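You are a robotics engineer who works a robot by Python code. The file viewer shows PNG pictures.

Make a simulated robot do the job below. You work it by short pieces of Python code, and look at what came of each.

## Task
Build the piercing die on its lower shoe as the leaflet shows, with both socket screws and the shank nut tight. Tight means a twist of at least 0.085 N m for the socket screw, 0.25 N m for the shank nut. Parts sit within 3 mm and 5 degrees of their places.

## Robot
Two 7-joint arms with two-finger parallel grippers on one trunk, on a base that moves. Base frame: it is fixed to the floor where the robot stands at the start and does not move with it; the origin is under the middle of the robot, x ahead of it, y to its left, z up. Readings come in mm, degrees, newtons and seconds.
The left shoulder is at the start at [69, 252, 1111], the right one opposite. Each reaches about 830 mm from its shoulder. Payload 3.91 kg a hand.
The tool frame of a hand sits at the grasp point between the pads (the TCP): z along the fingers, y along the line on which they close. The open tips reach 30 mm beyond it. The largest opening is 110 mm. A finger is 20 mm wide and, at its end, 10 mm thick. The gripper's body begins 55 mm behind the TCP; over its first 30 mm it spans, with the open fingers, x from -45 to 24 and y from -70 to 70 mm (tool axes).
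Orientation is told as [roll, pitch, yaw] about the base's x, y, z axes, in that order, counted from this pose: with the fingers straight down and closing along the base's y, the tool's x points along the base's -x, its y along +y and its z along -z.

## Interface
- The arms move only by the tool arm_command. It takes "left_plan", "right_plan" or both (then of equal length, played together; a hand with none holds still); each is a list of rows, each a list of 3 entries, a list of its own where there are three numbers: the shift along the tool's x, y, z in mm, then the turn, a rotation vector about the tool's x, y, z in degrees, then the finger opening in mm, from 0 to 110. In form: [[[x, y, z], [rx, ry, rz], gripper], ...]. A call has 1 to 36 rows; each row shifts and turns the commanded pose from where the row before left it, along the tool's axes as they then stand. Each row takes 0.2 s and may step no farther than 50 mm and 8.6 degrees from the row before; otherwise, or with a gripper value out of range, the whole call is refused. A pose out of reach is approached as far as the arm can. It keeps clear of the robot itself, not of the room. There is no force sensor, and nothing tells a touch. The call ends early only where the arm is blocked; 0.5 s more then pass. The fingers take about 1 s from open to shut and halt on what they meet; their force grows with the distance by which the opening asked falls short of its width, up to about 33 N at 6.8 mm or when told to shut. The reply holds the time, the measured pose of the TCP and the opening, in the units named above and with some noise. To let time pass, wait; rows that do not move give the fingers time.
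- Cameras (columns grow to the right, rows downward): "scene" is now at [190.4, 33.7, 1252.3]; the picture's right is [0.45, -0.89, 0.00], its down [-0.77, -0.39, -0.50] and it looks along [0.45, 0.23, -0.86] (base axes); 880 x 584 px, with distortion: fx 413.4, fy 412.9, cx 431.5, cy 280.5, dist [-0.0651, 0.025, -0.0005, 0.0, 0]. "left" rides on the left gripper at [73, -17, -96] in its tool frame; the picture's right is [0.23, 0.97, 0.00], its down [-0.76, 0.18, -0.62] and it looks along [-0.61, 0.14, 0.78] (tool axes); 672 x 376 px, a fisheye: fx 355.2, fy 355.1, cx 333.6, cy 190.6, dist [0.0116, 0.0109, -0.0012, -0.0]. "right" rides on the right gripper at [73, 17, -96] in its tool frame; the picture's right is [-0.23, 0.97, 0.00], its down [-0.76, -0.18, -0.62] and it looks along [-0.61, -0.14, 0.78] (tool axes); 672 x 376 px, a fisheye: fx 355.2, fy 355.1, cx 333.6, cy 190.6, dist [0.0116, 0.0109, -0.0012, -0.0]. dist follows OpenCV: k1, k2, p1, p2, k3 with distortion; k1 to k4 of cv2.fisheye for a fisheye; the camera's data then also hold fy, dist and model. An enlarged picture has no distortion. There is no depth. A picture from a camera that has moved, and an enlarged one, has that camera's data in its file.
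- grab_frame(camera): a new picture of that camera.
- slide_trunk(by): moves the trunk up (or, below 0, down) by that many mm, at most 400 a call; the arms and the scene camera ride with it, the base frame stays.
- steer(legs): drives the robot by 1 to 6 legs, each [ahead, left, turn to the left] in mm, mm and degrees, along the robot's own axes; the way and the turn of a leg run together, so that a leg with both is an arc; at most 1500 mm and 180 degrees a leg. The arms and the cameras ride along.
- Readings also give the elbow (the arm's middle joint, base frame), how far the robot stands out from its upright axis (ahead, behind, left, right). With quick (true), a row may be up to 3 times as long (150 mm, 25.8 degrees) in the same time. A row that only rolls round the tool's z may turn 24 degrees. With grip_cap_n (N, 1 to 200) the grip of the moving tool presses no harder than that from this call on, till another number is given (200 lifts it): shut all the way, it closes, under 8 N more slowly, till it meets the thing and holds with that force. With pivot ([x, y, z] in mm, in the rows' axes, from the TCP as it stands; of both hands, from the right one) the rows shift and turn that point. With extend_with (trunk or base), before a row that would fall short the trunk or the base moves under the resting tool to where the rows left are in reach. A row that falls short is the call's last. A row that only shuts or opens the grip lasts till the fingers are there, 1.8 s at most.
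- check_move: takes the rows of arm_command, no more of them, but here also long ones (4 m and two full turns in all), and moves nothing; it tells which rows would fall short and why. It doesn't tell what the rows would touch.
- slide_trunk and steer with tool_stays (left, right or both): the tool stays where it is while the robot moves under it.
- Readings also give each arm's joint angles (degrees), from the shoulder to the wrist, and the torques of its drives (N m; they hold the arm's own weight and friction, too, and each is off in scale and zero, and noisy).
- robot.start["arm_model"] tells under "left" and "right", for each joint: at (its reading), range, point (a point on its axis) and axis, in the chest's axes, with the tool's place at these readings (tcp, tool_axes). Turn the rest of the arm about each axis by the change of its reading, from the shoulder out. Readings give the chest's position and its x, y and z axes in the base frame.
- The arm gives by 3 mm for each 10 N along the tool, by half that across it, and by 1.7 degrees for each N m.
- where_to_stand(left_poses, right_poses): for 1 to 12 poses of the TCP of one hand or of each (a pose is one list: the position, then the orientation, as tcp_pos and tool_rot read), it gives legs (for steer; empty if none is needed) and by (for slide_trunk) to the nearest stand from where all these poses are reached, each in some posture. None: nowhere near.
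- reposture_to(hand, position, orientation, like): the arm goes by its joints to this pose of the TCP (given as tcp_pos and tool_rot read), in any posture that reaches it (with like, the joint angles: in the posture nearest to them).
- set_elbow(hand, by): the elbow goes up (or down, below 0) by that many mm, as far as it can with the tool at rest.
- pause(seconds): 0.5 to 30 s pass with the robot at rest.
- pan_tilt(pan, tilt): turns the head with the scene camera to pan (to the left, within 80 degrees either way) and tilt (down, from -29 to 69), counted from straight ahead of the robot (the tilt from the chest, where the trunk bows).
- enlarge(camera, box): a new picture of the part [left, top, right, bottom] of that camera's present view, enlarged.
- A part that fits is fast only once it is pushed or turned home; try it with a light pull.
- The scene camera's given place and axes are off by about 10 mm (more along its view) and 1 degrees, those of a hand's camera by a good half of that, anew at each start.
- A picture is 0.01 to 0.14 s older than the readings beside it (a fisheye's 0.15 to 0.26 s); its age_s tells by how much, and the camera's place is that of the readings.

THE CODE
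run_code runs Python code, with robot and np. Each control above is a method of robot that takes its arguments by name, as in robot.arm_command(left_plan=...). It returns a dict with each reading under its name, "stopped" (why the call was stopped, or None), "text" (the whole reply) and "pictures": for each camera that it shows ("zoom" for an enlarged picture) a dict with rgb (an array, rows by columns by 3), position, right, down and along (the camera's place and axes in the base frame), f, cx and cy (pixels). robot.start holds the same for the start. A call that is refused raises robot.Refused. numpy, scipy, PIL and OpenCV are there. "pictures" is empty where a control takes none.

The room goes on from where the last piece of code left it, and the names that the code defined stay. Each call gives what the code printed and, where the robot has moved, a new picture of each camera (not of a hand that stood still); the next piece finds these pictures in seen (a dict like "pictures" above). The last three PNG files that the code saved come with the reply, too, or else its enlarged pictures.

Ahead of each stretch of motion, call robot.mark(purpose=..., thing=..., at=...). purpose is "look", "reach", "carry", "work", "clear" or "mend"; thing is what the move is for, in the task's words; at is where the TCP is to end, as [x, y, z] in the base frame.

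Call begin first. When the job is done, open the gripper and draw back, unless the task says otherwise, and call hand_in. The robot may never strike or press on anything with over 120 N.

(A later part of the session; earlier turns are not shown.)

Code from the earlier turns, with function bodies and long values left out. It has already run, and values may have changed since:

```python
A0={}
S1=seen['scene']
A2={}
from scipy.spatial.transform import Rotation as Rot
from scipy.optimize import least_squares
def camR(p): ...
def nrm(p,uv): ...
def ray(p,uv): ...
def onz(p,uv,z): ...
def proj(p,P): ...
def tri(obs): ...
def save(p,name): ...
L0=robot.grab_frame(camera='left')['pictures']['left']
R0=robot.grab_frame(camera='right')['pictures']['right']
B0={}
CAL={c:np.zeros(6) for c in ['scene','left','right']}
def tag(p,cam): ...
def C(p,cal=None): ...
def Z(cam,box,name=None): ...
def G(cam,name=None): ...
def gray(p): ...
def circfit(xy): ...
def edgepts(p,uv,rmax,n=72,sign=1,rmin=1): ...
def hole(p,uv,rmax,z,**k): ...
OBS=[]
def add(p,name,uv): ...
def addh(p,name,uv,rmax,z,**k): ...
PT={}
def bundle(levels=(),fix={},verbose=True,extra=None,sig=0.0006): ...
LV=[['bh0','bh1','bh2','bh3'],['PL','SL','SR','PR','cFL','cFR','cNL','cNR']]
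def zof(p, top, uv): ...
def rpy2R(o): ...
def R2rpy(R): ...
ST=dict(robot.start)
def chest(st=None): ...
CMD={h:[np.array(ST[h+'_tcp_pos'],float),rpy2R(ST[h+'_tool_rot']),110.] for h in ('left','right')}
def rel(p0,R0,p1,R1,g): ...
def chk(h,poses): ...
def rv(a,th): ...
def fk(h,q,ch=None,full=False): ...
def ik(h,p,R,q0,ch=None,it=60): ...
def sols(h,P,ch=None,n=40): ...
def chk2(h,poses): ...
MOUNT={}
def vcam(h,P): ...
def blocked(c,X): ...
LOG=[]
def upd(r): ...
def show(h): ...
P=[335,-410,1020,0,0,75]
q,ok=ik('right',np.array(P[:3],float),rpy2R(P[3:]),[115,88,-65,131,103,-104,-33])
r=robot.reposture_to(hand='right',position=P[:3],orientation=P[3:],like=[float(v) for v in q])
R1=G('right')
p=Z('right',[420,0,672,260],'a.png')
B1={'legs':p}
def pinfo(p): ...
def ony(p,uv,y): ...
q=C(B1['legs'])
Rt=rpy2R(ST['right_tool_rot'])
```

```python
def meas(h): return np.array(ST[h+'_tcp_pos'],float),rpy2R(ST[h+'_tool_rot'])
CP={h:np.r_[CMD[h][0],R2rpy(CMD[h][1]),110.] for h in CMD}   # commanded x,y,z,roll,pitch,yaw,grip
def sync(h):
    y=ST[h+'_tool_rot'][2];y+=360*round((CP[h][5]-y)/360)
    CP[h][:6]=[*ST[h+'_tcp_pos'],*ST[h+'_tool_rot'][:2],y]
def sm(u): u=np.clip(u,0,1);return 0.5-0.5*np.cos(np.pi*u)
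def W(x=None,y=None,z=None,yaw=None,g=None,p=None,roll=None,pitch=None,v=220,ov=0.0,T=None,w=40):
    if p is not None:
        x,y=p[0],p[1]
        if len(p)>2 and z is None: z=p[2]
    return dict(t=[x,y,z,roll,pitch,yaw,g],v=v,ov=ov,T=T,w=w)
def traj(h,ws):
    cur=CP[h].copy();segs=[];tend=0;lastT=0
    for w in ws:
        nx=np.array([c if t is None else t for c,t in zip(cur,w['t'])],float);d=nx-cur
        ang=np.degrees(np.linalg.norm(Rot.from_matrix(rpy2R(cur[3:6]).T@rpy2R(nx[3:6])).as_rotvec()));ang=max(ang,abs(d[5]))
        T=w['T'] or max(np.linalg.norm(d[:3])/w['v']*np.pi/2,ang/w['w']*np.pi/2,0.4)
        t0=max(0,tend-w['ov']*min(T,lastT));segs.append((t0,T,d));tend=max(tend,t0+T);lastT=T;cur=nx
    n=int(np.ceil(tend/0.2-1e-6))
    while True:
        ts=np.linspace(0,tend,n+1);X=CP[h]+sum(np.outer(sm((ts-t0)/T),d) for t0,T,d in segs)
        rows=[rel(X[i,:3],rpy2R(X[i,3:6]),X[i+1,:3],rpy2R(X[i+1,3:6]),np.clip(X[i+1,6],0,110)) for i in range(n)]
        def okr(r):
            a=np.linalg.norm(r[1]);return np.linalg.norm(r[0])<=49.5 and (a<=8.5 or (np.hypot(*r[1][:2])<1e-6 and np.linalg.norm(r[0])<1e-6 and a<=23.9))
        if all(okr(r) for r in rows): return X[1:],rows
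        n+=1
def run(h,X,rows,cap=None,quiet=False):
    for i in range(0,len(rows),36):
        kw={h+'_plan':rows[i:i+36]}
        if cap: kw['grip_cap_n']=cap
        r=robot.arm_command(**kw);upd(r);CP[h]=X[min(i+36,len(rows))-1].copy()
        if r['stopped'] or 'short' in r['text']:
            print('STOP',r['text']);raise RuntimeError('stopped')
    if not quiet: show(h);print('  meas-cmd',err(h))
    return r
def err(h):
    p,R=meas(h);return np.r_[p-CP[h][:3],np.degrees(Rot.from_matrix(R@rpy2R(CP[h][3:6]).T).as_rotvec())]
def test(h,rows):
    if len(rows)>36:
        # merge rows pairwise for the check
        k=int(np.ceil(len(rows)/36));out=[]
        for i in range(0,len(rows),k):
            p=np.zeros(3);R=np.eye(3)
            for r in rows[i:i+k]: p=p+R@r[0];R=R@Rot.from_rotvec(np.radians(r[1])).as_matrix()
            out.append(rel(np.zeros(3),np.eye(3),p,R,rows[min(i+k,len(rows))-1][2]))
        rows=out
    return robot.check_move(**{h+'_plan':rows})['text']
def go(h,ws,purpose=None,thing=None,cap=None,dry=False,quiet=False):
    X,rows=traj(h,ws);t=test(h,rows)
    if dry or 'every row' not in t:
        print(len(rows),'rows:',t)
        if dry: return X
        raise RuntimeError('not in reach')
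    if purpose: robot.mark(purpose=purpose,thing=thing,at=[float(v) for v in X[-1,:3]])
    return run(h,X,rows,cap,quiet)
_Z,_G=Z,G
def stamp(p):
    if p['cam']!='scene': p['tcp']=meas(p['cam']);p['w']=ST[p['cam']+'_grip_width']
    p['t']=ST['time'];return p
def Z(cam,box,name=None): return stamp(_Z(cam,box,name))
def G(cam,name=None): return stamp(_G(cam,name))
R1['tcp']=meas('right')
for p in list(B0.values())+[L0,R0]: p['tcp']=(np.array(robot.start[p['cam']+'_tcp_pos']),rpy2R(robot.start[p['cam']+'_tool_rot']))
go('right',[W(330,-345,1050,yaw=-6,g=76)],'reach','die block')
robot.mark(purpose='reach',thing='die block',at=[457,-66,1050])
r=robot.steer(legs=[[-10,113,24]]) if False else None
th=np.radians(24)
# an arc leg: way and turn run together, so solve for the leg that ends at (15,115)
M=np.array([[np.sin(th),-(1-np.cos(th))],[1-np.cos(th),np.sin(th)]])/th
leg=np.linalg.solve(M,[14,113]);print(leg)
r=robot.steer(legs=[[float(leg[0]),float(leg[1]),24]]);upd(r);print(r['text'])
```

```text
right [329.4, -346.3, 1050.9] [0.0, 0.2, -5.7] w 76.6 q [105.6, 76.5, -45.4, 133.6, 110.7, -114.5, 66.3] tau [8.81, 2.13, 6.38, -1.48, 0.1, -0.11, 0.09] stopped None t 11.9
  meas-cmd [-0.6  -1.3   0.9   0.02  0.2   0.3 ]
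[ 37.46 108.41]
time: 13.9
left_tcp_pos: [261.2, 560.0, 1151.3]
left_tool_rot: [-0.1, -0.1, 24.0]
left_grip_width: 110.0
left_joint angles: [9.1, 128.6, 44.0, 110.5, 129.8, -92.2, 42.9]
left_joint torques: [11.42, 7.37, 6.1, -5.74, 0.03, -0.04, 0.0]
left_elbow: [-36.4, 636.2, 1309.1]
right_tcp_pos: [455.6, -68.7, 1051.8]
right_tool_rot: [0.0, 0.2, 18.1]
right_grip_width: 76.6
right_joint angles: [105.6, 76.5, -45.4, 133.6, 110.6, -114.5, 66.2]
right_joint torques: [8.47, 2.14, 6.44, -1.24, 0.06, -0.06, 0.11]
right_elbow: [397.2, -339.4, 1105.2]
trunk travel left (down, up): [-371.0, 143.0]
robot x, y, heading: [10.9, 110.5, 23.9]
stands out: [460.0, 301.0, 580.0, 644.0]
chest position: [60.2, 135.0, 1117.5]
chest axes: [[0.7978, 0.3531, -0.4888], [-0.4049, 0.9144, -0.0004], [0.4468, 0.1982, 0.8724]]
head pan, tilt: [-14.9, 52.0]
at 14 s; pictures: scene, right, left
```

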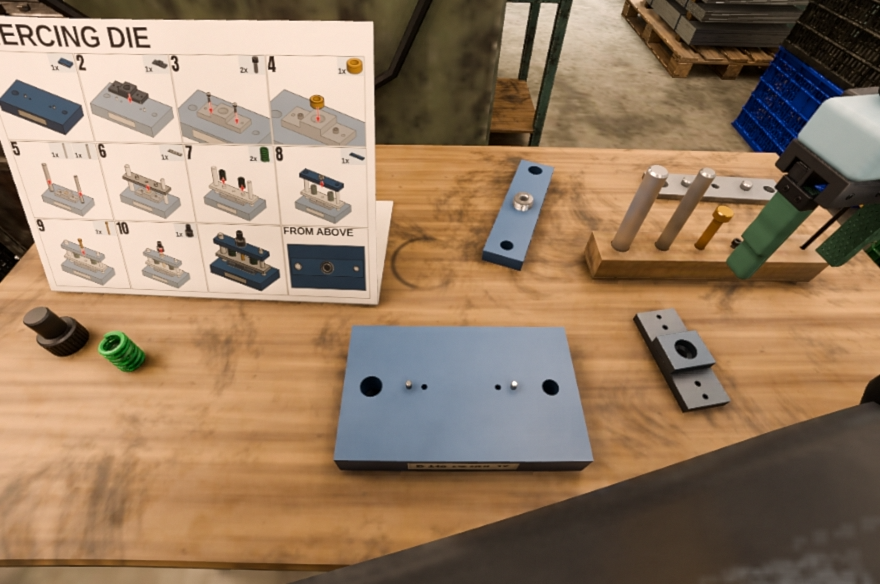

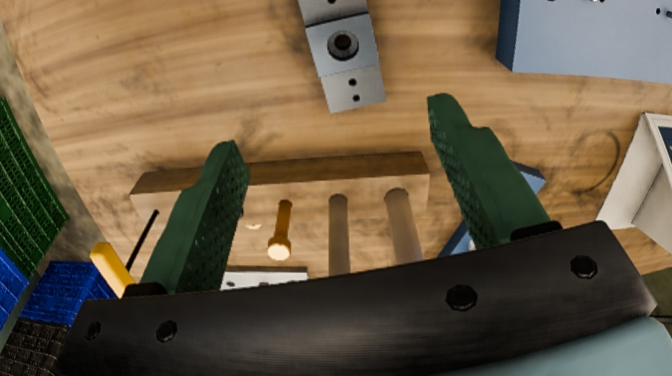

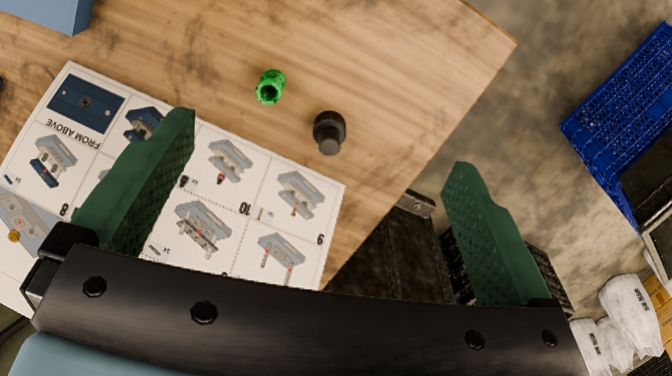

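```python
S3=G('scene');R2=G('right');L2=G('left')
Z('scene',[0,45,190,150],'a.png');Z('scene',[175,45,375,155],'b.png');Z('scene',[190,140,375,295],'c.png')
for h,p in (('right',R2),('left',L2)):
    pp,Rt=meas(h);print(h,Rt.T@(p['position']-pp),np.degrees(Rot.from_matrix((Rt@MOUNT[h][1]).T@camR(p)).as_rotvec()))
```

```text
right [ 73.96  16.8  -95.64] [-0.01  0.02 -0.11]
left [ 73.41 -16.45 -96.2 ] [-0.1   0.07  0.07]
at 14 s; pictures: a.png, b.png, c.png
```

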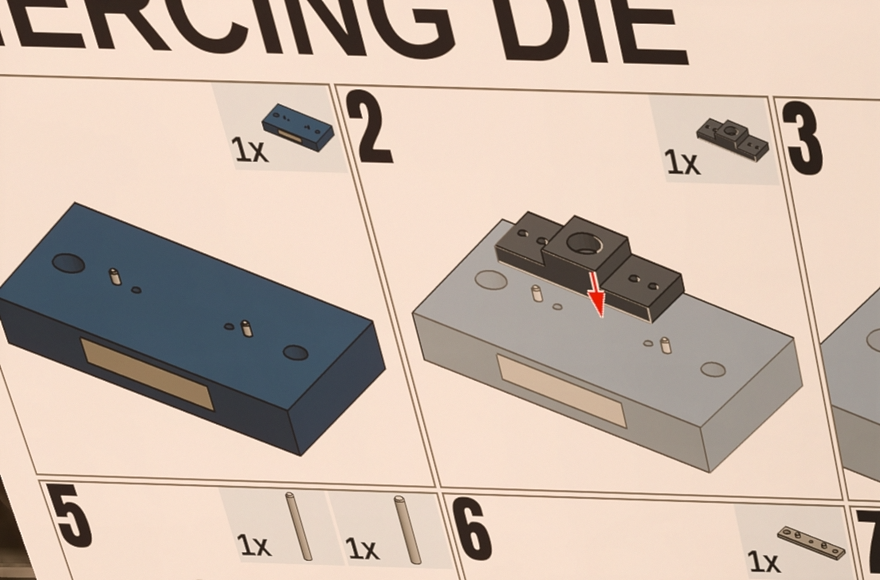

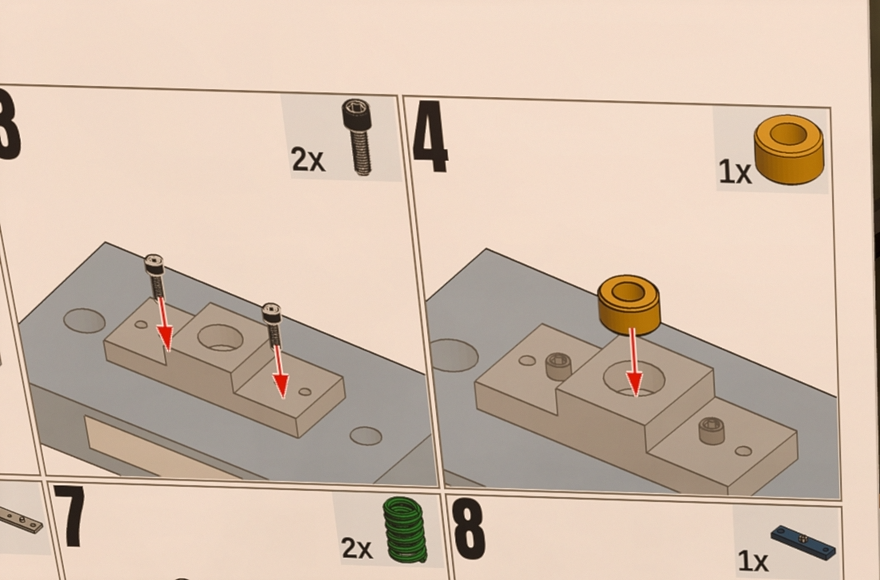

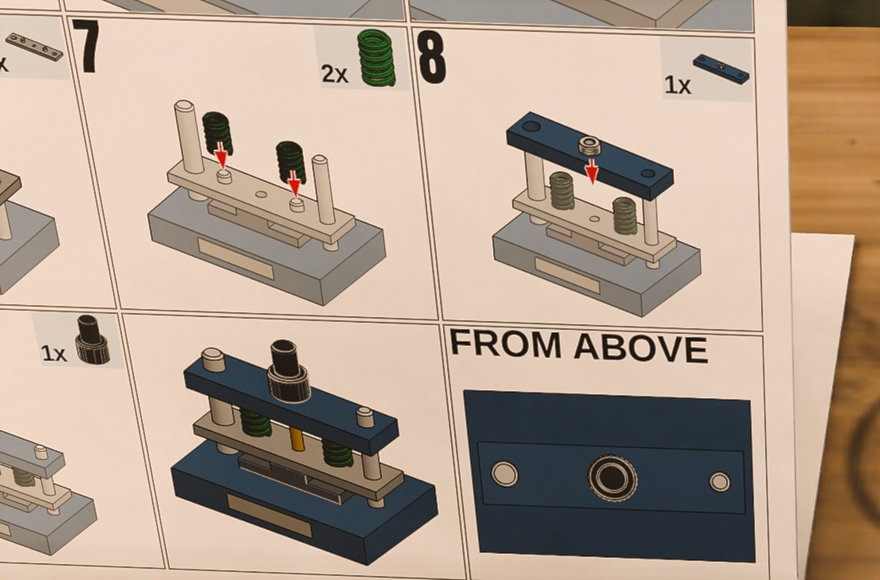

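```python
A3={}
A3['shoe']=Z('scene',[325,315,605,480]);A3['block']=Z('scene',[615,300,755,420]);A3['rack']=Z('scene',[575,150,790,290]);A3['nut']=Z('scene',[10,295,160,385]);A3['upper']=Z('scene',[450,150,600,280])
B2={}
B2['block']=Z('right',[285,0,405,120],'a.png');B2['rack']=Z('right',[230,150,440,290],'b.png');B2['shoe']=Z('right',[490,0,672,130],'c.png')
B2['Lnut']=Z('left',[240,55,360,170]);B2['Lshoe']=Z('left',[0,0,110,80])
```

```text
at 14 s; pictures: a.png, b.png, c.png
```

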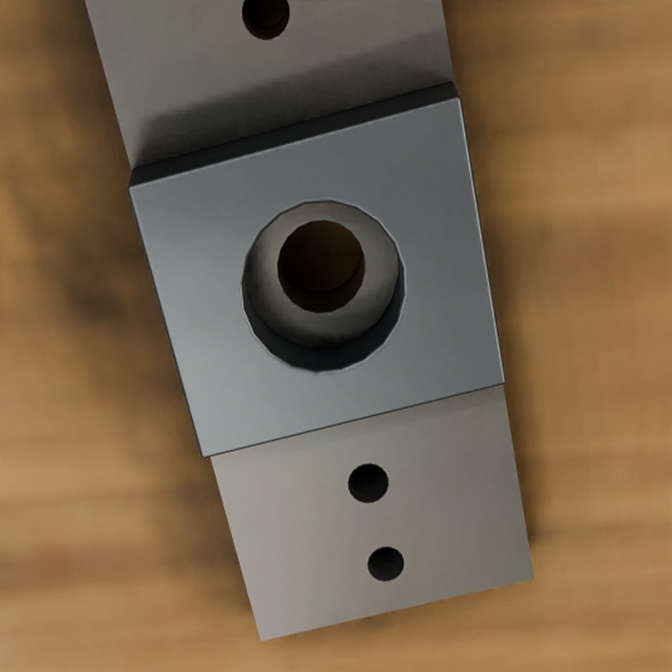

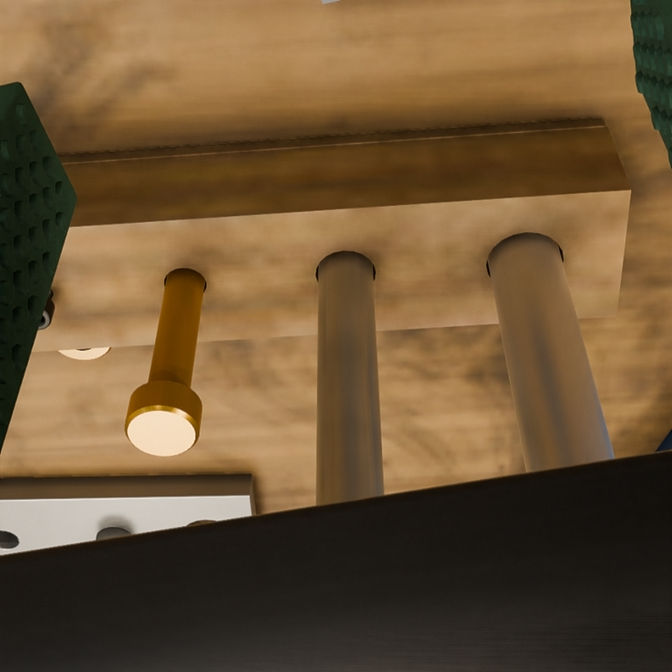

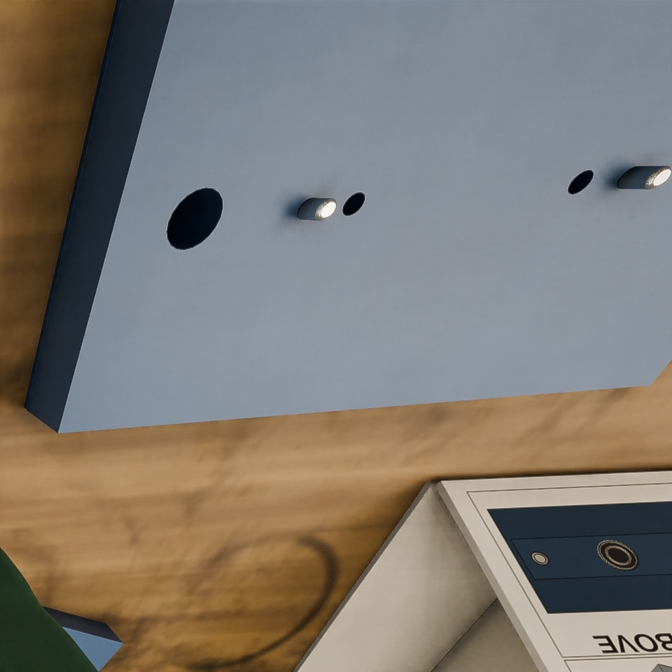

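```python
save(A3['shoe'],'a.png');save(A3['rack'],'b.png');save(B2['Lnut'],'c.png')
for k in ('shoe','block'):
    print(k,{n:proj(C(A3[k]),PT[n]).round().tolist() for n in PT if 0<proj(C(A3[k]),PT[n])[0]<880 and 0<proj(C(A3[k]),PT[n])[1]<580})
for k in ('shoe','block','rack'):
    print(k,{n:proj(C(B2[k]),PT[n]).round().tolist() for n in PT if 0<proj(C(B2[k]),PT[n])[0]<672 and 0<proj(C(B2[k]),PT[n])[1]<672})
```

```text
shoe {'PL': [145.0, 248.0], 'PR': [700.0, 253.0], 'SL': [309.0, 250.0], 'SR': [537.0, 252.0], 'cFL': [89.0, 60.0], 'cFR': [743.0, 67.0], 'cNL': [28.0, 483.0], 'cNR': [839.0, 488.0]}
block {'bh0': [535.0, 462.0], 'bh1': [496.0, 399.0], 'bh2': [333.0, 129.0], 'bh3': [303.0, 79.0]}
shoe {'PR': [187.0, 226.0], 'SL': [569.0, 191.0], 'SR': [345.0, 212.0], 'cFL': [640.0, 391.0], 'cFR': [53.0, 434.0]}
block {'bh1': [273.0, 18.0], 'bh2': [371.0, 481.0], 'bh3': [388.0, 560.0]}
rack {'rackNL': [625.0, 184.0], 'topA': [591.0, 579.0], 'topB': [348.0, 589.0], 'topP': [162.0, 420.0]}
at 14 s; pictures: a.png, b.png, c.png
```

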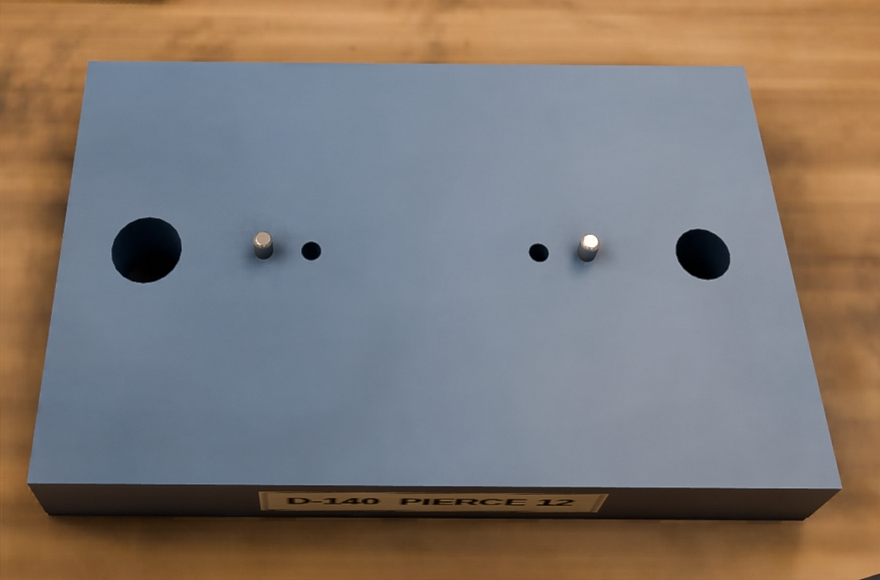

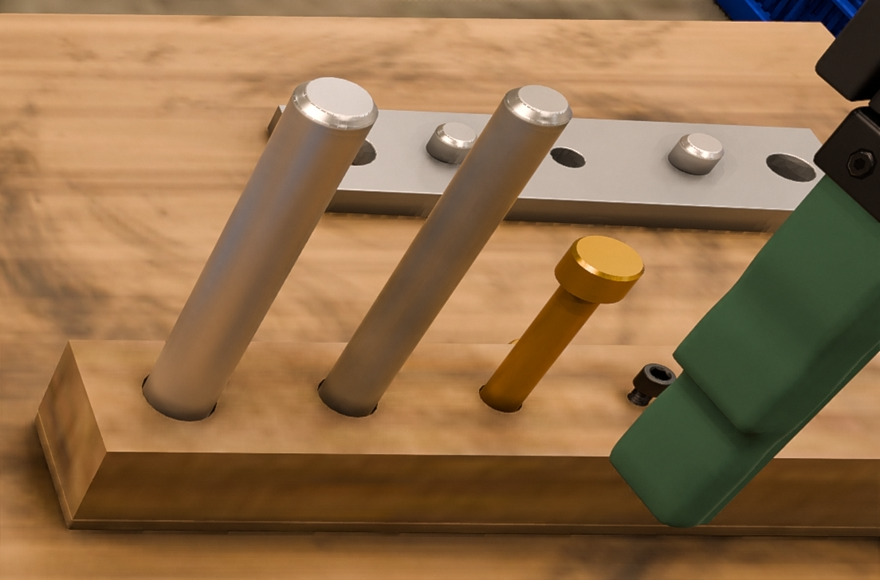

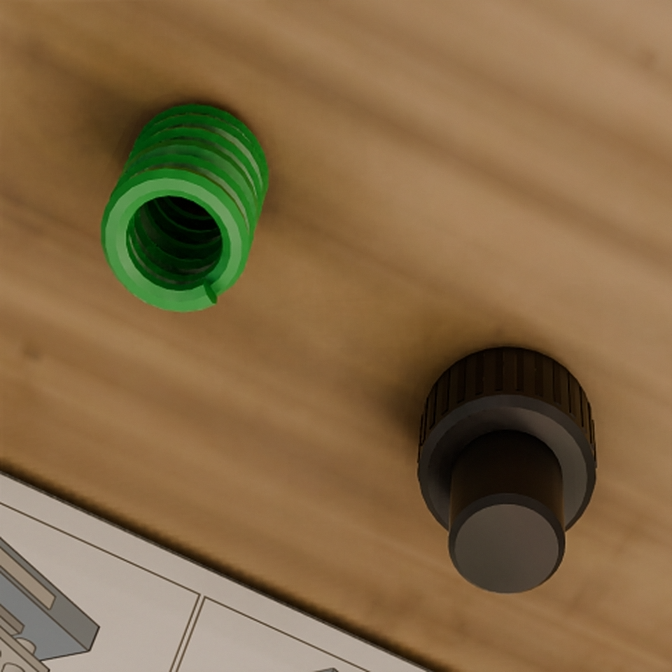

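```python
def autoh(p,names,rmm={'PL':10.6,'PR':8.1,'SL':2.9,'SR':2.9,'bh0':3,'bh1':3.3,'bh2':3.3,'bh3':3},k=1.6):
    q=C(p)
    for n in names:
        uv=proj(q,PT[n]);rp=rmm[n]*q['f']/((PT[n]-q['position'])@q['along'])
        addh(p,n,uv,rp*k+4,PT[n][2])
autoh(A3['shoe'],['PL','SL','SR','PR']);autoh(A3['block'],['bh0','bh1','bh2','bh3'])
addh(B2['block'],'bh2',(368,483),30,858);addh(B2['block'],'bh3',(385,564),28,858)
addh(B2['shoe'],'PR',(194,218),42,881);addh(B2['shoe'],'SR',(354,204),16,881);addh(B2['shoe'],'SL',(581,182),18,881)
add(B2['shoe'],'cFR',(59,433));add(B2['shoe'],'cFL',(653,384))
for n,uv in [('cFL',(89,61)),('cFR',(745,67)),('cNL',(27,484)),('cNR',(842,489))]: add(A3['shoe'],n,uv)
add(A3['rack'],'topA',(337,97));add(A3['rack'],'topB',(541,100));add(A3['rack'],'topP',(608,256));add(A3['rack'],'rackNL',(106,452))
add(B2['rack'],'topP',(163,433));add(B2['rack'],'rackNL',(630,190))
add(B2['Lnut'],'nutTop',(506,548))
bundle(LV)
np.set_printoptions(precision=0)
for P in [[352,419,1035,0,-20,-86],[340,430,1030,0,-20,-80]]:
    S=sols('left',P,n=80);print(P,vcam('left',P)['position']);print(np.unique(np.round(S),axis=0)[::2])
np.set_printoptions(precision=2)
```

```text
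PL scene [146.17 249.19] d=22.06 e=0.05
SL scene [310.81 250.52] d=6.15 e=0.03
SR scene [538.36 252.23] d=6.13 e=0.03
PR scene [702.44 253.52] d=17.05 e=0.04
bh0 scene [537.65 462.59] d=6.34 e=0.02
bh1 scene [499.19 399.22] d=6.82 e=0.03
bh2 scene [335.36 129.34] d=6.79 e=0.03
bh3 scene [305.01  79.3 ] d=6.27 e=0.03
bh2 right [367.82 482.99] d=7.02 e=0.02
bh3 right [385.37 563.67] d=6.52 e=0.02
PR right [194.06 219.07] d=17.26 e=0.06
SR right [353.24 203.71] d=6.21 e=0.04
SL right [580.17 181.78] d=6.15 e=0.05
scene [ -8.96   8.25 -10.88   0.75   0.3   -0.47] +- [0.42 0.59 0.44 0.08 0.05 0.03]
left [ 2.51 -5.7  -1.27  0.38  0.3   0.28] +- [0.57 0.84 0.72 0.13 0.07 0.05]
right [-1.02  1.5   8.33  0.18 -0.16  0.61] +- [0.42 0.58 0.63 0.1  0.07 0.04]
PL [356.15 266.09 883.38] +- [0.27 0.32 0.59] res [0.27 0.17 0.1  0.15 0.06]
PR [383.48  91.65 883.37] +- [0.24 0.27 0.59] res [0.09 0.11 0.23 0.1  0.08 0.05 0.3 ]
SL [364.15 214.56 883.38] +- [0.25 0.3  0.59] res [0.19 0.2  0.07 0.1  0.08 0.28]
SR [375.38 143.2  883.38] +- [0.24 0.27 0.59] res [0.09 0.14 0.15 0.08 0.06 0.04 0.21]
bh0 [409.61 -77.89 858.59] +- [0.3  0.31 0.61] res [0.16 0.23 0.25 0.21 0.04]
bh1 [423.94 -73.21 858.59] +- [0.31 0.31 0.61] res [0.15 0.2  0.22 0.2  0.04]
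bh2 [492.7  -50.81 858.59] +- [0.33 0.32 0.62] res [0.19 0.23 0.14 0.21 0.08 0.11]
bh3 [507.   -46.11 858.59] +- [0.34 0.32 0.62] res [0.17 0.22 0.12 0.22 0.11 0.1 ]
cFL [421.07 303.3  883.38] +- [0.31 0.37 0.59] res [0.73 0.93 0.15 0.66 0.91 0.11]
cFR [456.86  75.7  883.37] +- [0.29 0.29 0.59] res [0.25 0.53 1.2  0.05 0.63 0.25 0.32]
cNL [282.37 281.29 883.37] +- [0.28 0.33 0.59] res [0.39 0.11 0.27]
cNR [318.1   54.27 883.38] +- [0.26 0.28 0.59] res [0.28 0.38 0.11]
nutTop [362.77 637.65 903.94] +- [0.49 0.57 0.93] res [0.07 0.32 0.06]
rackNL [562.37  25.71 885.85] +- [0.42 0.35 0.7 ] res [0.81 0.41 0.29 0.28 0.21 0.22]
topA [ 590.91    0.28 1002.79] +- [0.68 0.4  0.75] res [0.4  0.54 0.47 0.35]
topB [ 600.68  -55.02 1001.98] +- [0.52 0.42 0.7 ] res [0.92 0.72 0.63 0.67 0.21]
topP [ 606.84 -103.67  948.44] +- [0.66 0.43 0.78] res [0.5  0.68 0.21 0.13 0.27]
rms 0.3656579243191783
[352, 419, 1035, 0, -20, -86] [ 329.  519. 1101.]
[[ -65.  137.  114.  113.  108.  -95.  -37.  128.  669. 1101.]
 [ -45.  134.   89.  113.  118.  -81.  -43.  106.  672. 1175.]
 [ -11.  145.   45.  113.  143.  -58.  -64.   85.  613. 1311.]
 [  -9.  146.   43.  113.  146.  -57.  -66.   84.  606. 1319.]
 [  97.   33.  -41.  113.   98. -114.  -32.  162.  633. 1017.]
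 [  98.   34.  -42.  113.  -81.  113.  147.  160.  637. 1022.]
 [ 102.   37.  -48.  113.  -78.  108.  146.  150.  649. 1043.]
 [ 114.   43.  -64.  113.  108.  -96.  -37.  129.  668. 1097.]
 [ 130.   46.  -85.  113.  -64.   84.  139.  110.  673. 1159.]
 [ 161.   41. -124.  113.  135.  -64.  -56.   88.  639. 1275.]]
[340, 430, 1030, 0, -20, -80] [ 307.  527. 1096.]
[[ -65.  132.  114.  117.  -72.   93.  148.  106.  679. 1101.]
 [ -37.  130.   80.  117.  -60.   75.  140.   80.  676. 1198.]
 [ -30.  131.   71.  117.  -57.   71.  137.   75.  670. 1222.]
 [ -10.  141.   44.  117.  -40.   56.  123.   67.  625. 1306.]
 [  -7.  143.   41.  117.  144.  -54.  -60.   67.  615. 1319.]
 [  94.   35.  -38.  117.  -83.  114.  153.  146.  641. 1008.]
 [  94.   36.  -39.  117.   98. -113.  -27.  145.  643. 1010.]
 [  99.   40.  -46.  117.  -79.  107.  152.  132.  658. 1036.]
 [ 106.   44.  -55.  117.  104. -100.  -30.  119.  671. 1068.]
 [ 127.   50.  -80.  117.  -67.   85.  145.   93.  683. 1142.]
 [ 165.   43. -128.  117.  134.  -61.  -51.   68.  643. 1280.]]
at 14 s; pictures: none, as the robot has not moved
```

```python
P=[345,425,1035,0,-20,-84]
q,ok=ik('left',np.array(P[:3],float),rpy2R(P[3:]),[114,43,-64,113,108,-96,-37]);print(q,ok)
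q0=np.array(ST['left_joint angles'])
for u in np.linspace(0,1,9):
    p,R,J,A=fk('left',q0+(q-q0)*u,full=True);print(p.round(),'tip',(p+30*R[:,2]).round(),'cam',(p+R@[90,0,-96]).round(),'elbow',J[3].round())
print('leaflet top',tri([(C(S3),(373,21)),(C(S1),(466,145))]))
```

```text
[113.76  44.93 -63.84 114.58 108.12 -95.72 -35.04] True
[ 261.  560. 1152.] tip [ 261.  560. 1122.] cam [ 178.  524. 1248.] elbow [ -37.  638. 1310.]
[ 220.  617. 1147.] tip [ 223.  616. 1117.] cam [ 129.  587. 1237.] elbow [ -99.  653. 1273.]
[ 192.  650. 1121.] tip [ 198.  645. 1092.] cam [  91.  635. 1204.] elbow [-138.  667. 1219.]
[ 189.  658. 1085.] tip [ 196.  650. 1057.] cam [  79.  665. 1158.] elbow [-147.  680. 1159.]
[ 210.  642. 1052.] tip [ 218.  630. 1025.] cam [  98.  678. 1111.] elbow [-126.  691. 1103.]
[ 248.  604. 1031.] tip [ 256.  590. 1005.] cam [ 145.  671. 1076.] elbow [ -79.  699. 1063.]
[ 290.  550. 1025.] tip [296. 534. 999.] cam [ 208.  645. 1063.] elbow [ -16.  701. 1048.]
[ 324.  486. 1029.] tip [ 327.  472. 1002.] cam [ 275.  601. 1071.] elbow [  54.  693. 1059.]
[ 345.  425. 1035.] tip [ 346.  415. 1007.] cam [ 333.  542. 1094.] elbow [ 120.  673. 1096.]
leaflet top (array([ 628.61,  310.25, 1112.69]), [0.09, 0.09])
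at 14 s; pictures: none, as the robot has not moved
```

```python
robot.mark(purpose='look',thing='lower shoe (side view for the fits)',at=P[:3])
r=robot.reposture_to(hand='left',position=P[:3],orientation=P[3:],like=[float(v) for v in q]);upd(r);show('left');show('right')
CP['left']=np.r_[P,110.].astype(float);sync('right')
L3=G('left')
pp,Rt=meas('left');print(Rt.T@(L3['position']-pp))
print({n:proj(C(L3),PT[n]).round().tolist() for n in PT})
```

```text
left [344.8, 425.0, 1035.8] [0.0, -20.0, -84.0] w 110.0 q [112.1, 44.4, -61.5, 114.5, 107.5, -97.3, -34.8] tau [16.76, 0.05, 7.12, -1.59, 0.16, 0.21, 0.05] stopped None t 18.6
right [455.9, -68.8, 1051.7] [0.0, 0.2, 18.1] w 76.6 q [105.5, 76.4, -45.2, 133.5, 110.7, -114.6, 66.2] tau [8.24, 2.21, 6.09, -1.24, 0.01, -0.03, 0.06] stopped None t 18.6
[ 73.83 -16.73 -95.4 ]
{'PL': [300.0, 147.0], 'PR': [290.0, 227.0], 'SL': [296.0, 177.0], 'SR': [292.0, 209.0], 'bh0': [286.0, 255.0], 'bh1': [294.0, 255.0], 'bh2': [334.0, 258.0], 'bh3': [342.0, 259.0], 'cFL': [379.0, 141.0], 'cFR': [336.0, 241.0], 'cNL': [226.0, 118.0], 'cNR': [241.0, 227.0], 'nutTop': [555.0, -315.0], 'rackNL': [386.0, 265.0], 'topA': [394.0, 338.0], 'topB': [385.0, 342.0], 'topP': [377.0, 319.0]}
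at 19 s; pictures: scene, left
```

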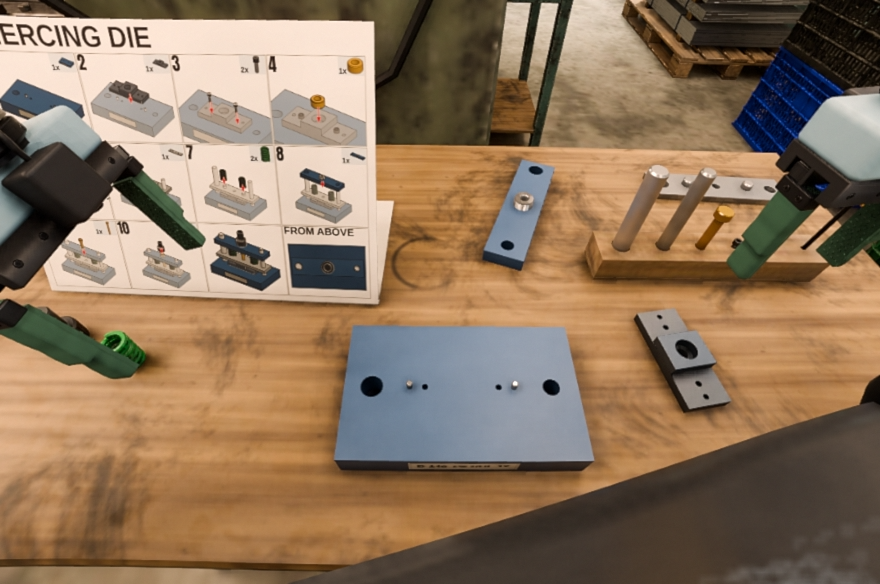

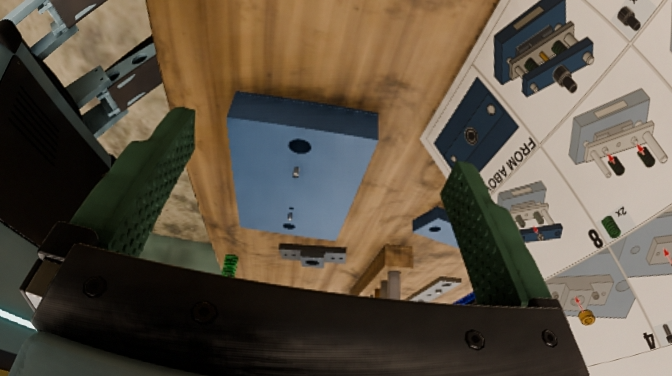

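```python
B3={'shoe':Z('left',[220,85,385,250]),'block':Z('left',[275,225,355,285])}
autoh(B3['shoe'],['PL','PR'],k=1.3)
save(B3['shoe'],'c.png')
go('right',[W(458.3,-62,935,yaw=18.07,roll=0,pitch=0,g=76)],'reach','die block')
R3=G('right')
B3['Rb']=Z('right',[230,0,450,240],'a.png')
pp,Rt=meas('right');print(Rt.T@(R3['position']-pp))
print({n:proj(C(B3['Rb']),PT[n]).round().tolist() for n in ['bh0','bh1','bh2','bh3']})
print({n:proj(C(B3['shoe']),PT[n]).round().tolist() for n in LV[1]})
```

```text
PL left [335.88 262.95] d=22.06 e=0.05
PR left [294.02 572.82] d=17.05 e=0.07
right [455.9, -60.0, 934.1] [0.0, 0.2, 18.1] w 76.6 q [88.8, 80.7, -53.6, 139.2, 91.8, -97.7, 62.8] tau [7.94, 5.67, 6.95, 0.57, 0.16, 0.01, 0.02] stopped None t 20.1
  meas-cmd [-2.4   2.   -0.9  -0.06  0.19  0.03]
[ 71.96  16.47 -95.65]
{'bh0': [239.0, 3.0], 'bh1': [264.0, 102.0], 'bh2': [353.0, 451.0], 'bh3': [367.0, 505.0]}
{'PL': [337.0, 263.0], 'SL': [321.0, 380.0], 'SR': [305.0, 503.0], 'PR': [295.0, 573.0], 'cFL': [643.0, 240.0], 'cFR': [477.0, 630.0], 'cNL': [35.0, 140.0], 'cNR': [99.0, 579.0]}
at 20 s; pictures: scene, right, c.png, a.png
```

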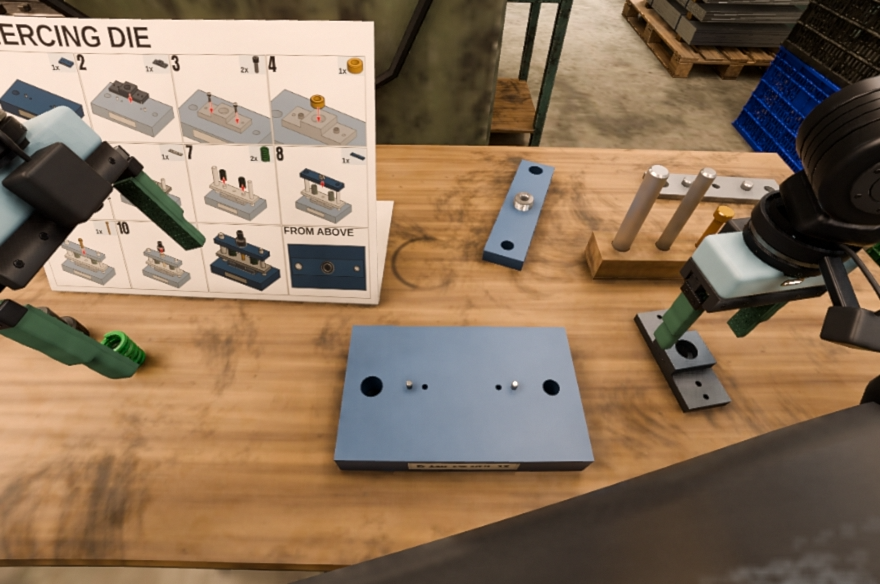

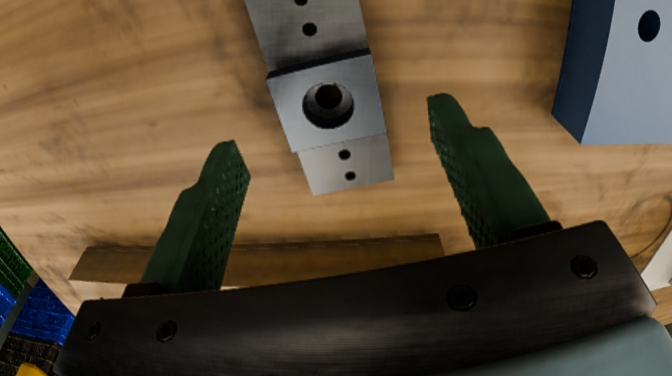

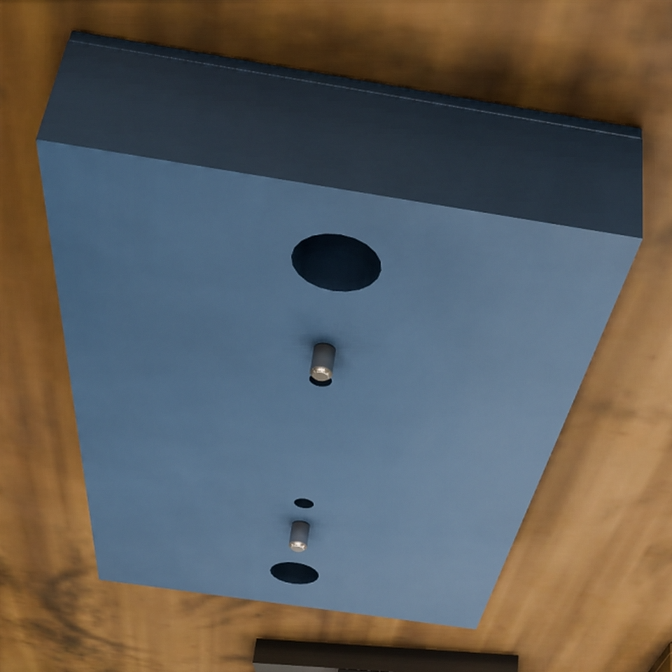

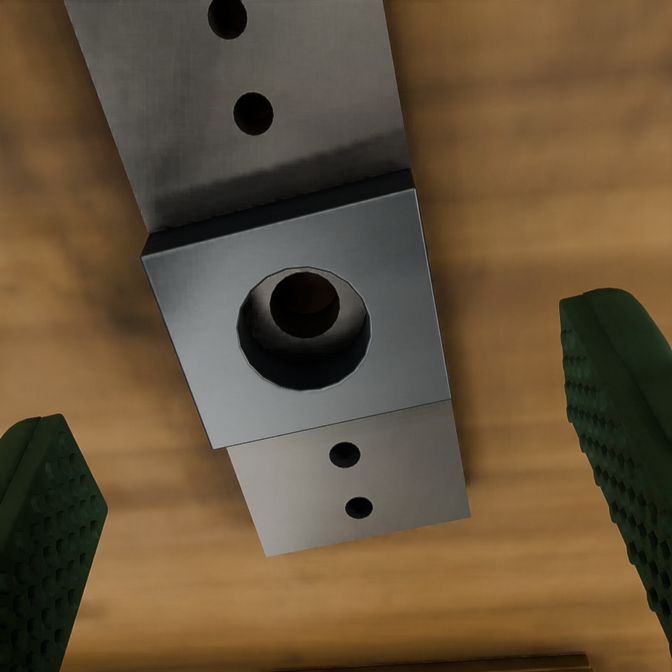

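```python
for n,uv,rm in [('bh1',(253,113),30),('bh2',(344,454),22),('bh3',(358,507),20)]: addh(B3['Rb'],n,uv,rm,858.6)
addh(B3['shoe'],'SR',(304,503),13,883.4)
for n,uv in [('cFL',(643,238)),('cFR',(477,629)),('cNL',(37,140)),('cNR',(99,578))]: add(B3['shoe'],n,uv)
add(B3['Rb'],'bFR',(265,556));add(B3['Rb'],'bFL',(470,517));add(B2['block'],'bFR',(261,640));add(B2['block'],'bFL',(534,577))
add(A2['block'],'bFR',(371,42));add(A2['block'],'bFL',(186,131));add(A0['block'],'bFR',(483,99));add(A0['block'],'bFL',(305,76))
for n,a,b,c,d in [('oNR',(141,257),(129,187),(555,250),(535,336)),('oNL',(415,187),(460,97),(361,358),(338,307)),('oFL',(451,399),(504,382),(265,219),(328,171)),('oFR',(213,448),(204,457),(455,123),(517,196))]:
    add(B3['Rb'],n,a);add(B2['block'],n,b);add(A2['block'],n,c);add(A0['block'],n,d)
LV=[['bh0','bh1','bh2','bh3','bFR','bFL'],['PL','SL','SR','PR','cFL','cFR','cNL','cNR'],['oNR','oNL','oFL','oFR']]
bundle(LV,verbose=['PL','PR','SL','SR','bh0','bh1','bh2','bh3','oNR','oFL'])
keep=(list(OBS),{k:v.copy() for k,v in CAL.items()},{k:v.copy() for k,v in PT.items()})
def viaT(p):
    if p['cam']=='scene': return p
    q=dict(p);pp,Rt=p['tcp'];sg=1 if p['cam']=='right' else -1
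    q['position']=pp+Rt@[73,17*sg,-96];q['right'],q['down'],q['along']=(Rt@MOUNT[p['cam']][1]).T;return q
OBS[:]=[(viaT(p),n,uv) for p,n,uv in keep[0]]
print('--- via TCP');bundle(LV,verbose=['PL','PR','SL','SR','bh0','bh1','bh2','bh3','oNR','oFL'])
OBS[:]=keep[0];CAL.update(keep[1]);PT.update(keep[2])
```

```text
bh1 right [252.95 113.76] d=6.83 e=0.02
bh2 right [344.32 454.67] d=6.77 e=0.02
bh3 right [358.51 507.57] d=6.25 e=0.03
SR left [303.44 502.92] d=6.21 e=0.06
scene [ -8.96   8.62 -10.96   0.81   0.29  -0.48] +- [0.37 0.47 0.39 0.06 0.04 0.02]
left [ 2.29 -5.89 -1.57  0.34  0.35  0.28] +- [0.42 0.57 0.48 0.06 0.06 0.03]
right [ 2.33 -1.11  5.5  -0.48 -0.64  0.41] +- [0.24 0.38 0.49 0.05 0.05 0.03]
PL [356.06 266.13 883.44] +- [0.16 0.18 0.44] res [0.39 0.27 0.09 0.13 0.1  0.2 ]
PR [383.38  91.82 883.43] +- [0.17 0.17 0.44] res [0.03 0.2  0.09 0.26 0.24 0.14 0.44 0.24]
SL [364.15 214.55 883.42] +- [0.17 0.19 0.44] res [0.33 0.25 0.14 0.06 0.1  0.82]
SR [375.31 143.27 883.43] +- [0.16 0.17 0.44] res [0.16 0.23 0.1  0.17 0.16 0.13 0.49 0.21]
bh0 [410.07 -78.1  858.01] +- [0.25 0.24 0.5 ] res [0.3  0.35 0.57 0.27 0.05]
bh1 [424.3  -73.49 858.01] +- [0.22 0.2  0.5 ] res [0.35 0.38 0.6  0.19 0.15 0.14]
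bh2 [493.23 -50.85 858.02] +- [0.25 0.21 0.5 ] res [0.25 0.31 0.65 0.42 0.17 0.73 0.2 ]
bh3 [507.64 -46.15 858.02] +- [0.26 0.22 0.5 ] res [0.24 0.31 0.57 0.43 0.17 0.74 0.21]
oFL [470.18 -31.88 870.7 ] +- [0.34 0.23 0.62] res [0.38 0.54 0.1  0.25]
oNR [446.08 -91.86 870.7 ] +- [0.31 0.23 0.62] res [0.25 0.38 0.19 0.32]
rms 0.4624226158314759
--- via TCP
scene [ -8.22   7.51 -10.55   0.63   0.31  -0.36] +- [0.38 0.48 0.4  0.06 0.04 0.02]
left [ 2.22 -4.36 -0.91  0.5   0.32  0.35] +- [0.43 0.59 0.51 0.06 0.06 0.04]
right [ 1.32  1.2   4.79  0.14 -0.84  0.52] +- [0.25 0.4  0.51 0.06 0.05 0.04]
PL [356.06 264.99 884.27] +- [0.17 0.19 0.46] res [0.25 0.28 0.15 0.08 0.24 0.39]
PR [383.15  91.26 884.26] +- [0.17 0.18 0.46] res [0.45 0.07 0.35 0.18 0.17 0.27 0.52 0.24]
SL [364.21 213.74 884.25] +- [0.18 0.19 0.46] res [0.25 0.07 0.11 0.15 0.29 0.59]
SR [375.19 142.6  884.26] +- [0.17 0.18 0.46] res [0.36 0.04 0.25 0.07 0.07 0.26 0.61 0.33]
bh0 [409.31 -78.7  857.76] +- [0.27 0.24 0.51] res [0.34 0.23 1.34 0.51 0.15]
bh1 [423.26 -74.26 857.76] +- [0.25 0.22 0.51] res [0.76 0.68 1.03 0.59 0.53 0.4 ]
bh2 [492.58 -51.79 857.75] +- [0.26 0.22 0.51] res [0.33 0.42 1.62 0.36 0.09 0.39 0.3 ]
bh3 [507.   -47.14 857.75] +- [0.27 0.22 0.51] res [0.29 0.43 1.86 0.35 0.1  0.42 0.3 ]
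oFL [469.99 -32.7  870.24] +- [0.34 0.21 0.62] res [0.18 0.36 0.1  0.07]
oNR [445.51 -93.01 870.25] +- [0.31 0.25 0.62] res [0.36 0.22 0.6  0.19]
rms 0.6032812197431713
at 20 s; pictures: none, as the robot has not moved
```

```python
from scipy.sparse import lil_matrix
VO={}
def vkey(p): return (p['cam'],)+tuple(np.round(p['position'],1))
def C(p,own=True):
    c=CAL[p['cam']]+(VO.get(vkey(p),0) if own else 0); R=camR(p); q=dict(p)
    q['position']=np.array(p['position'])+R@c[:3]
    R2=R@Rot.from_rotvec(np.radians(c[3:])).as_matrix()
    q['right'],q['down'],q['along']=R2.T
    return q
def bundle(levels=None,verbose=(),extra=None,pv=False):
    levels=LV if levels is None else levels
    names=sorted({n for _,n,_ in OBS});cams=list(CAL);vs=list(dict.fromkeys(vkey(p) for p,_,_ in OBS))
    for n in names:
        if n not in PT:
            o=[(C(p),uv) for p,m,uv in OBS if m==n]
            PT[n]=tri(o)[0] if len({vkey(p) for p,m,_ in OBS if m==n})>1 else onz(*o[0],880)
    idx={n:i for i,n in enumerate(names)};nv=len(vs);o0=18+6*nv
    Rs=np.array([camR(p) for p,_,_ in OBS]);Ps=np.array([p['position'] for p,_,_ in OBS],float)
    ds=np.array([np.r_[nrm(p,uv)[0],1] for p,_,uv in OBS]);ds/=np.linalg.norm(ds,axis=1)[:,None]
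    fs=np.array([p['f'] for p,_,_ in OBS]);sp=np.array([0.35 if n[:2] in('bh','PL','PR','SL','SR') or n.startswith('h_') else 1.0 for _,n,_ in OBS])
    ci=np.array([cams.index(p['cam']) for p,_,_ in OBS]);pi=np.array([idx[n] for _,n,_ in OBS]);vi=np.array([vs.index(vkey(p)) for p,_,_ in OBS])
    pri=np.array([[7,7,10,.7,.7,.7],[4,4,5,.4,.4,.4],[4,4,5,.4,.4,.4]])
    pv_=np.array([[.3,.3,.3,.05,.05,.05] if v[0]=='scene' else [.7,.7,.7,.12,.12,.12] for v in vs])
    def parts(x):
        cal=x[:18].reshape(3,6);vo=x[18:o0].reshape(-1,6);X=x[o0:].reshape(-1,3);c=cal[ci]+vo[vi]
        Q=np.einsum('nji,nj->ni',Rs,X[pi]-Ps)-c[:,:3]
        Q=Rot.from_rotvec(np.radians(c[:,3:])).inv().apply(Q)
        D=np.linalg.norm(Q,axis=1)[:,None]
        return cal,vo,X,(Q/D-ds),D
    def f(x):
        cal,vo,X,e,D=parts(x)
        r=[(e*D/np.sqrt(((sp/fs)[:,None]*D)**2+0.05**2)).ravel(),(cal/pri).ravel(),(vo/pv_).ravel()]
        for g in levels:
            z=X[[idx[n] for n in g if n in idx],2];r.append((z-z.mean())/0.03)
        if extra: r.append(np.atleast_1d(extra({n:X[i] for n,i in idx.items()},dict(zip(cams,cal)))))
        return np.concatenate(r)
    x0=np.r_[np.concatenate([CAL[c] for c in cams]),np.concatenate([VO.get(v,np.zeros(6)) for v in vs]),np.concatenate([PT[n] for n in names])]
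    o=least_squares(f,x0,loss='soft_l1',f_scale=2.0,x_scale='jac',max_nfev=40)
    cal,vo,X,e,D=parts(o.x);sd=np.sqrt(np.diag(np.linalg.pinv(o.jac.T@o.jac)))
    for i,c in enumerate(cams):
        CAL[c]=cal[i].copy(); print(c,cal[i],'+-',sd[6*i:6*i+6])
    for i,v in enumerate(vs):
        VO[v]=vo[i].copy()
        if pv: print(v[0],np.array(v[1:]),vo[i])
    em=np.linalg.norm(e*D,axis=1)
    for n in names:
        PT[n]=X[idx[n]].copy()
        if verbose is True or n in verbose: print(n,PT[n],'+-',sd[o0+3*idx[n]:o0+3+3*idx[n]],'res',em[pi==idx[n]])
    print('rms',np.sqrt(np.mean(em**2)))
bundle(verbose=True,pv=True)
for a,b in [('PL','PR'),('SL','SR'),('bh1','bh2'),('bh0','bh3'),('bFR','bFL'),('cFL','cFR'),('cFL','cNL'),('oNR','oFR'),('oNR','oNL')]: print(a,b,np.linalg.norm(PT[a]-PT[b]))
```

```text
scene [ -9.5    6.96 -11.5    0.7    0.35  -0.48] +- [0.63 1.18 1.24 0.09 0.07 0.08]
left [ 2.58 -4.47 -2.07  0.38  0.29  0.32] +- [0.76 1.41 1.31 0.11 0.12 0.13]
right [ 1.22  0.29  5.13 -0.2  -0.34  0.61] +- [1.03 1.42 1.34 0.16 0.12 0.12]
scene [ 190.4   33.7 1252.3] [ 0.03  0.11 -0.04 -0.    0.01 -0.01]
scene [ 205.6  -21.7 1263.2] [-0.05 -0.06  0.02 -0.01 -0.02 -0.01]
right [ 225.4 -387.6 1200.7] [-0.04 -0.15  0.01  0.02 -0.01 -0.05]
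left [ 336.   291.7 1246.8] [ 0.05 -0.14  0.03  0.02 -0.03  0.02]
scene [ 204.5   56.4 1285.7] [ 0.02 -0.05 -0.01  0.02 -0.   -0.  ]
scene [ 210.1  177.1 1259.1] [-0.01  0.02  0.02 -0.01  0.01  0.02]
right [ 380.4  -75.6 1147.7] [-0.56  0.05  0.91 -0.01 -0.07  0.09]
left [ 200.6  515.2 1247.4] [ 0.02  0.01  0.   -0.    0.    0.  ]
left [ 317.5  524.7 1100.2] [ 0.01  0.02 -0.07  0.01  0.05  0.01]
right [ 382.7  -66.6 1030. ] [ 0.66  0.1  -0.78 -0.02  0.05  0.01]
PL [356.27 266.17 884.75] +- [0.59 0.62 1.51] res [0.1  0.1  0.06 0.02 0.04 0.05]
PR [383.5   91.9  884.75] +- [0.67 0.63 1.51] res [0.01 0.03 0.04 0.05 0.03 0.03 0.05 0.07]
SL [364.34 214.69 884.74] +- [0.6  0.61 1.51] res [0.05 0.05 0.03 0.03 0.02 0.1 ]
SR [375.46 143.39 884.75] +- [0.63 0.61 1.51] res [0.01 0.04 0.02 0.03 0.02 0.03 0.02 0.07]
bFL [507.2  -19.14 860.48] +- [0.93 0.81 1.56] res [0.12 0.14 0.07 0.21]
bFR [522.84 -66.83 860.48] +- [1.   0.86 1.56] res [0.02 0.16 0.22 0.3 ]
bh0 [409.33 -77.41 860.48] +- [0.83 0.79 1.56] res [0.02 0.   0.02 0.03 0.02]
bh1 [423.65 -72.75 860.48] +- [0.84 0.79 1.56] res [0.02 0.02 0.03 0.02 0.01 0.03]
bh2 [492.28 -50.32 860.48] +- [0.92 0.81 1.56] res [0.04 0.07 0.1  0.1  0.01 0.06 0.02]
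bh3 [506.59 -45.64 860.48] +- [0.94 0.82 1.56] res [0.04 0.08 0.03 0.09 0.01 0.06 0.02]
cFL [421.4  303.4  884.74] +- [0.67 0.72 1.51] res [0.83 0.88 0.3  0.7  0.53 0.13 0.34]
cFR [456.83  75.92 884.74] +- [0.78 0.72 1.51] res [0.23 0.55 1.1  0.03 0.58 0.57 0.36 0.59]
cNL [282.85 281.51 884.74] +- [0.59 0.63 1.51] res [0.63 0.12 0.4  0.36]
cNR [318.33  54.46 884.74] +- [0.67 0.65 1.51] res [0.22 0.39 0.16 0.27]
nutTop [363.42 638.32 904.61] +- [1.04 1.71 2.12] res [0.1  0.02 0.  ]
oFL [469.83 -31.62 872.48] +- [0.9  0.79 1.58] res [0.15 0.03 0.1  0.17]
oFR [485.18 -78.56 872.48] +- [0.97 0.84 1.58] res [0.19 0.14 0.15 0.33]
oNL [430.26 -44.45 872.48] +- [0.84 0.77 1.58] res [0.05 0.16 0.26 0.11]
oNR [445.78 -91.42 872.48] +- [0.91 0.83 1.58] res [0.14 0.09 0.19 0.35]
rackNL [561.9   25.99 887.87] +- [1.03 0.84 1.64] res [1.   0.37 0.53 0.08 0.06 0.35]
topA [ 590.88    0.51 1004.26] +- [1.24 0.9  1.65] res [0.62 0.34 0.72 0.13]
topB [ 599.47  -54.09 1004.16] +- [1.19 0.94 1.62] res [0.8  0.5  0.4  0.38 0.1 ]
topP [ 606.87 -103.47  949.89] +- [1.37 1.01 1.69] res [0.45 0.41 0.55 0.16 0.25]
rms 0.30754086814642073
PL PR 176.38048123419347
SL SR 72.16211774084377
bh1 bh2 72.20308399855837
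bh0 bh3 102.31962324489454
bFR bFL 50.18619211740931
cFL cFR 230.22151667362374
cFL cNL 140.27415701268535
oNR oFR 41.445052013179065
oNR oNL 49.469306245691094
at 20 s; pictures: none, as the robot has not moved
```

```python
def toolcam(p,c=None):
    # camera in the tool frame: nominal mount + fitted mount error
    h=p['cam'];sg=1 if h=='right' else -1;c=CAL[h] if c is None else c;R=MOUNT[h][1];q=dict(p)
    q['position']=np.array([73,17*sg,-96.])+R@c[:3];q['right'],q['down'],q['along']=(R@Rot.from_rotvec(np.radians(c[3:])).as_matrix()).T;return q
F1=Z('right',[405,80,495,180],'a.png');F2=Z('right',[185,125,275,225],'b.png')
q=toolcam(B3['Rb']);print(q['position'])
print(ony(q,(560,300),38.3),ony(q,(568,420),38.3),ony(q,(62,414),-38.3),ony(q,(108,510),-38.3))
F3=Z('right',[60,225,620,360],'c.png')
```

```text
[ 69.39  17.4  -92.17]
[12.63 38.3  23.97] [-7.78 38.3  25.16] [  9.93 -38.3   29.21] [ -9.15 -38.3   28.81]
at 20 s; pictures: a.png, b.png, c.png
```

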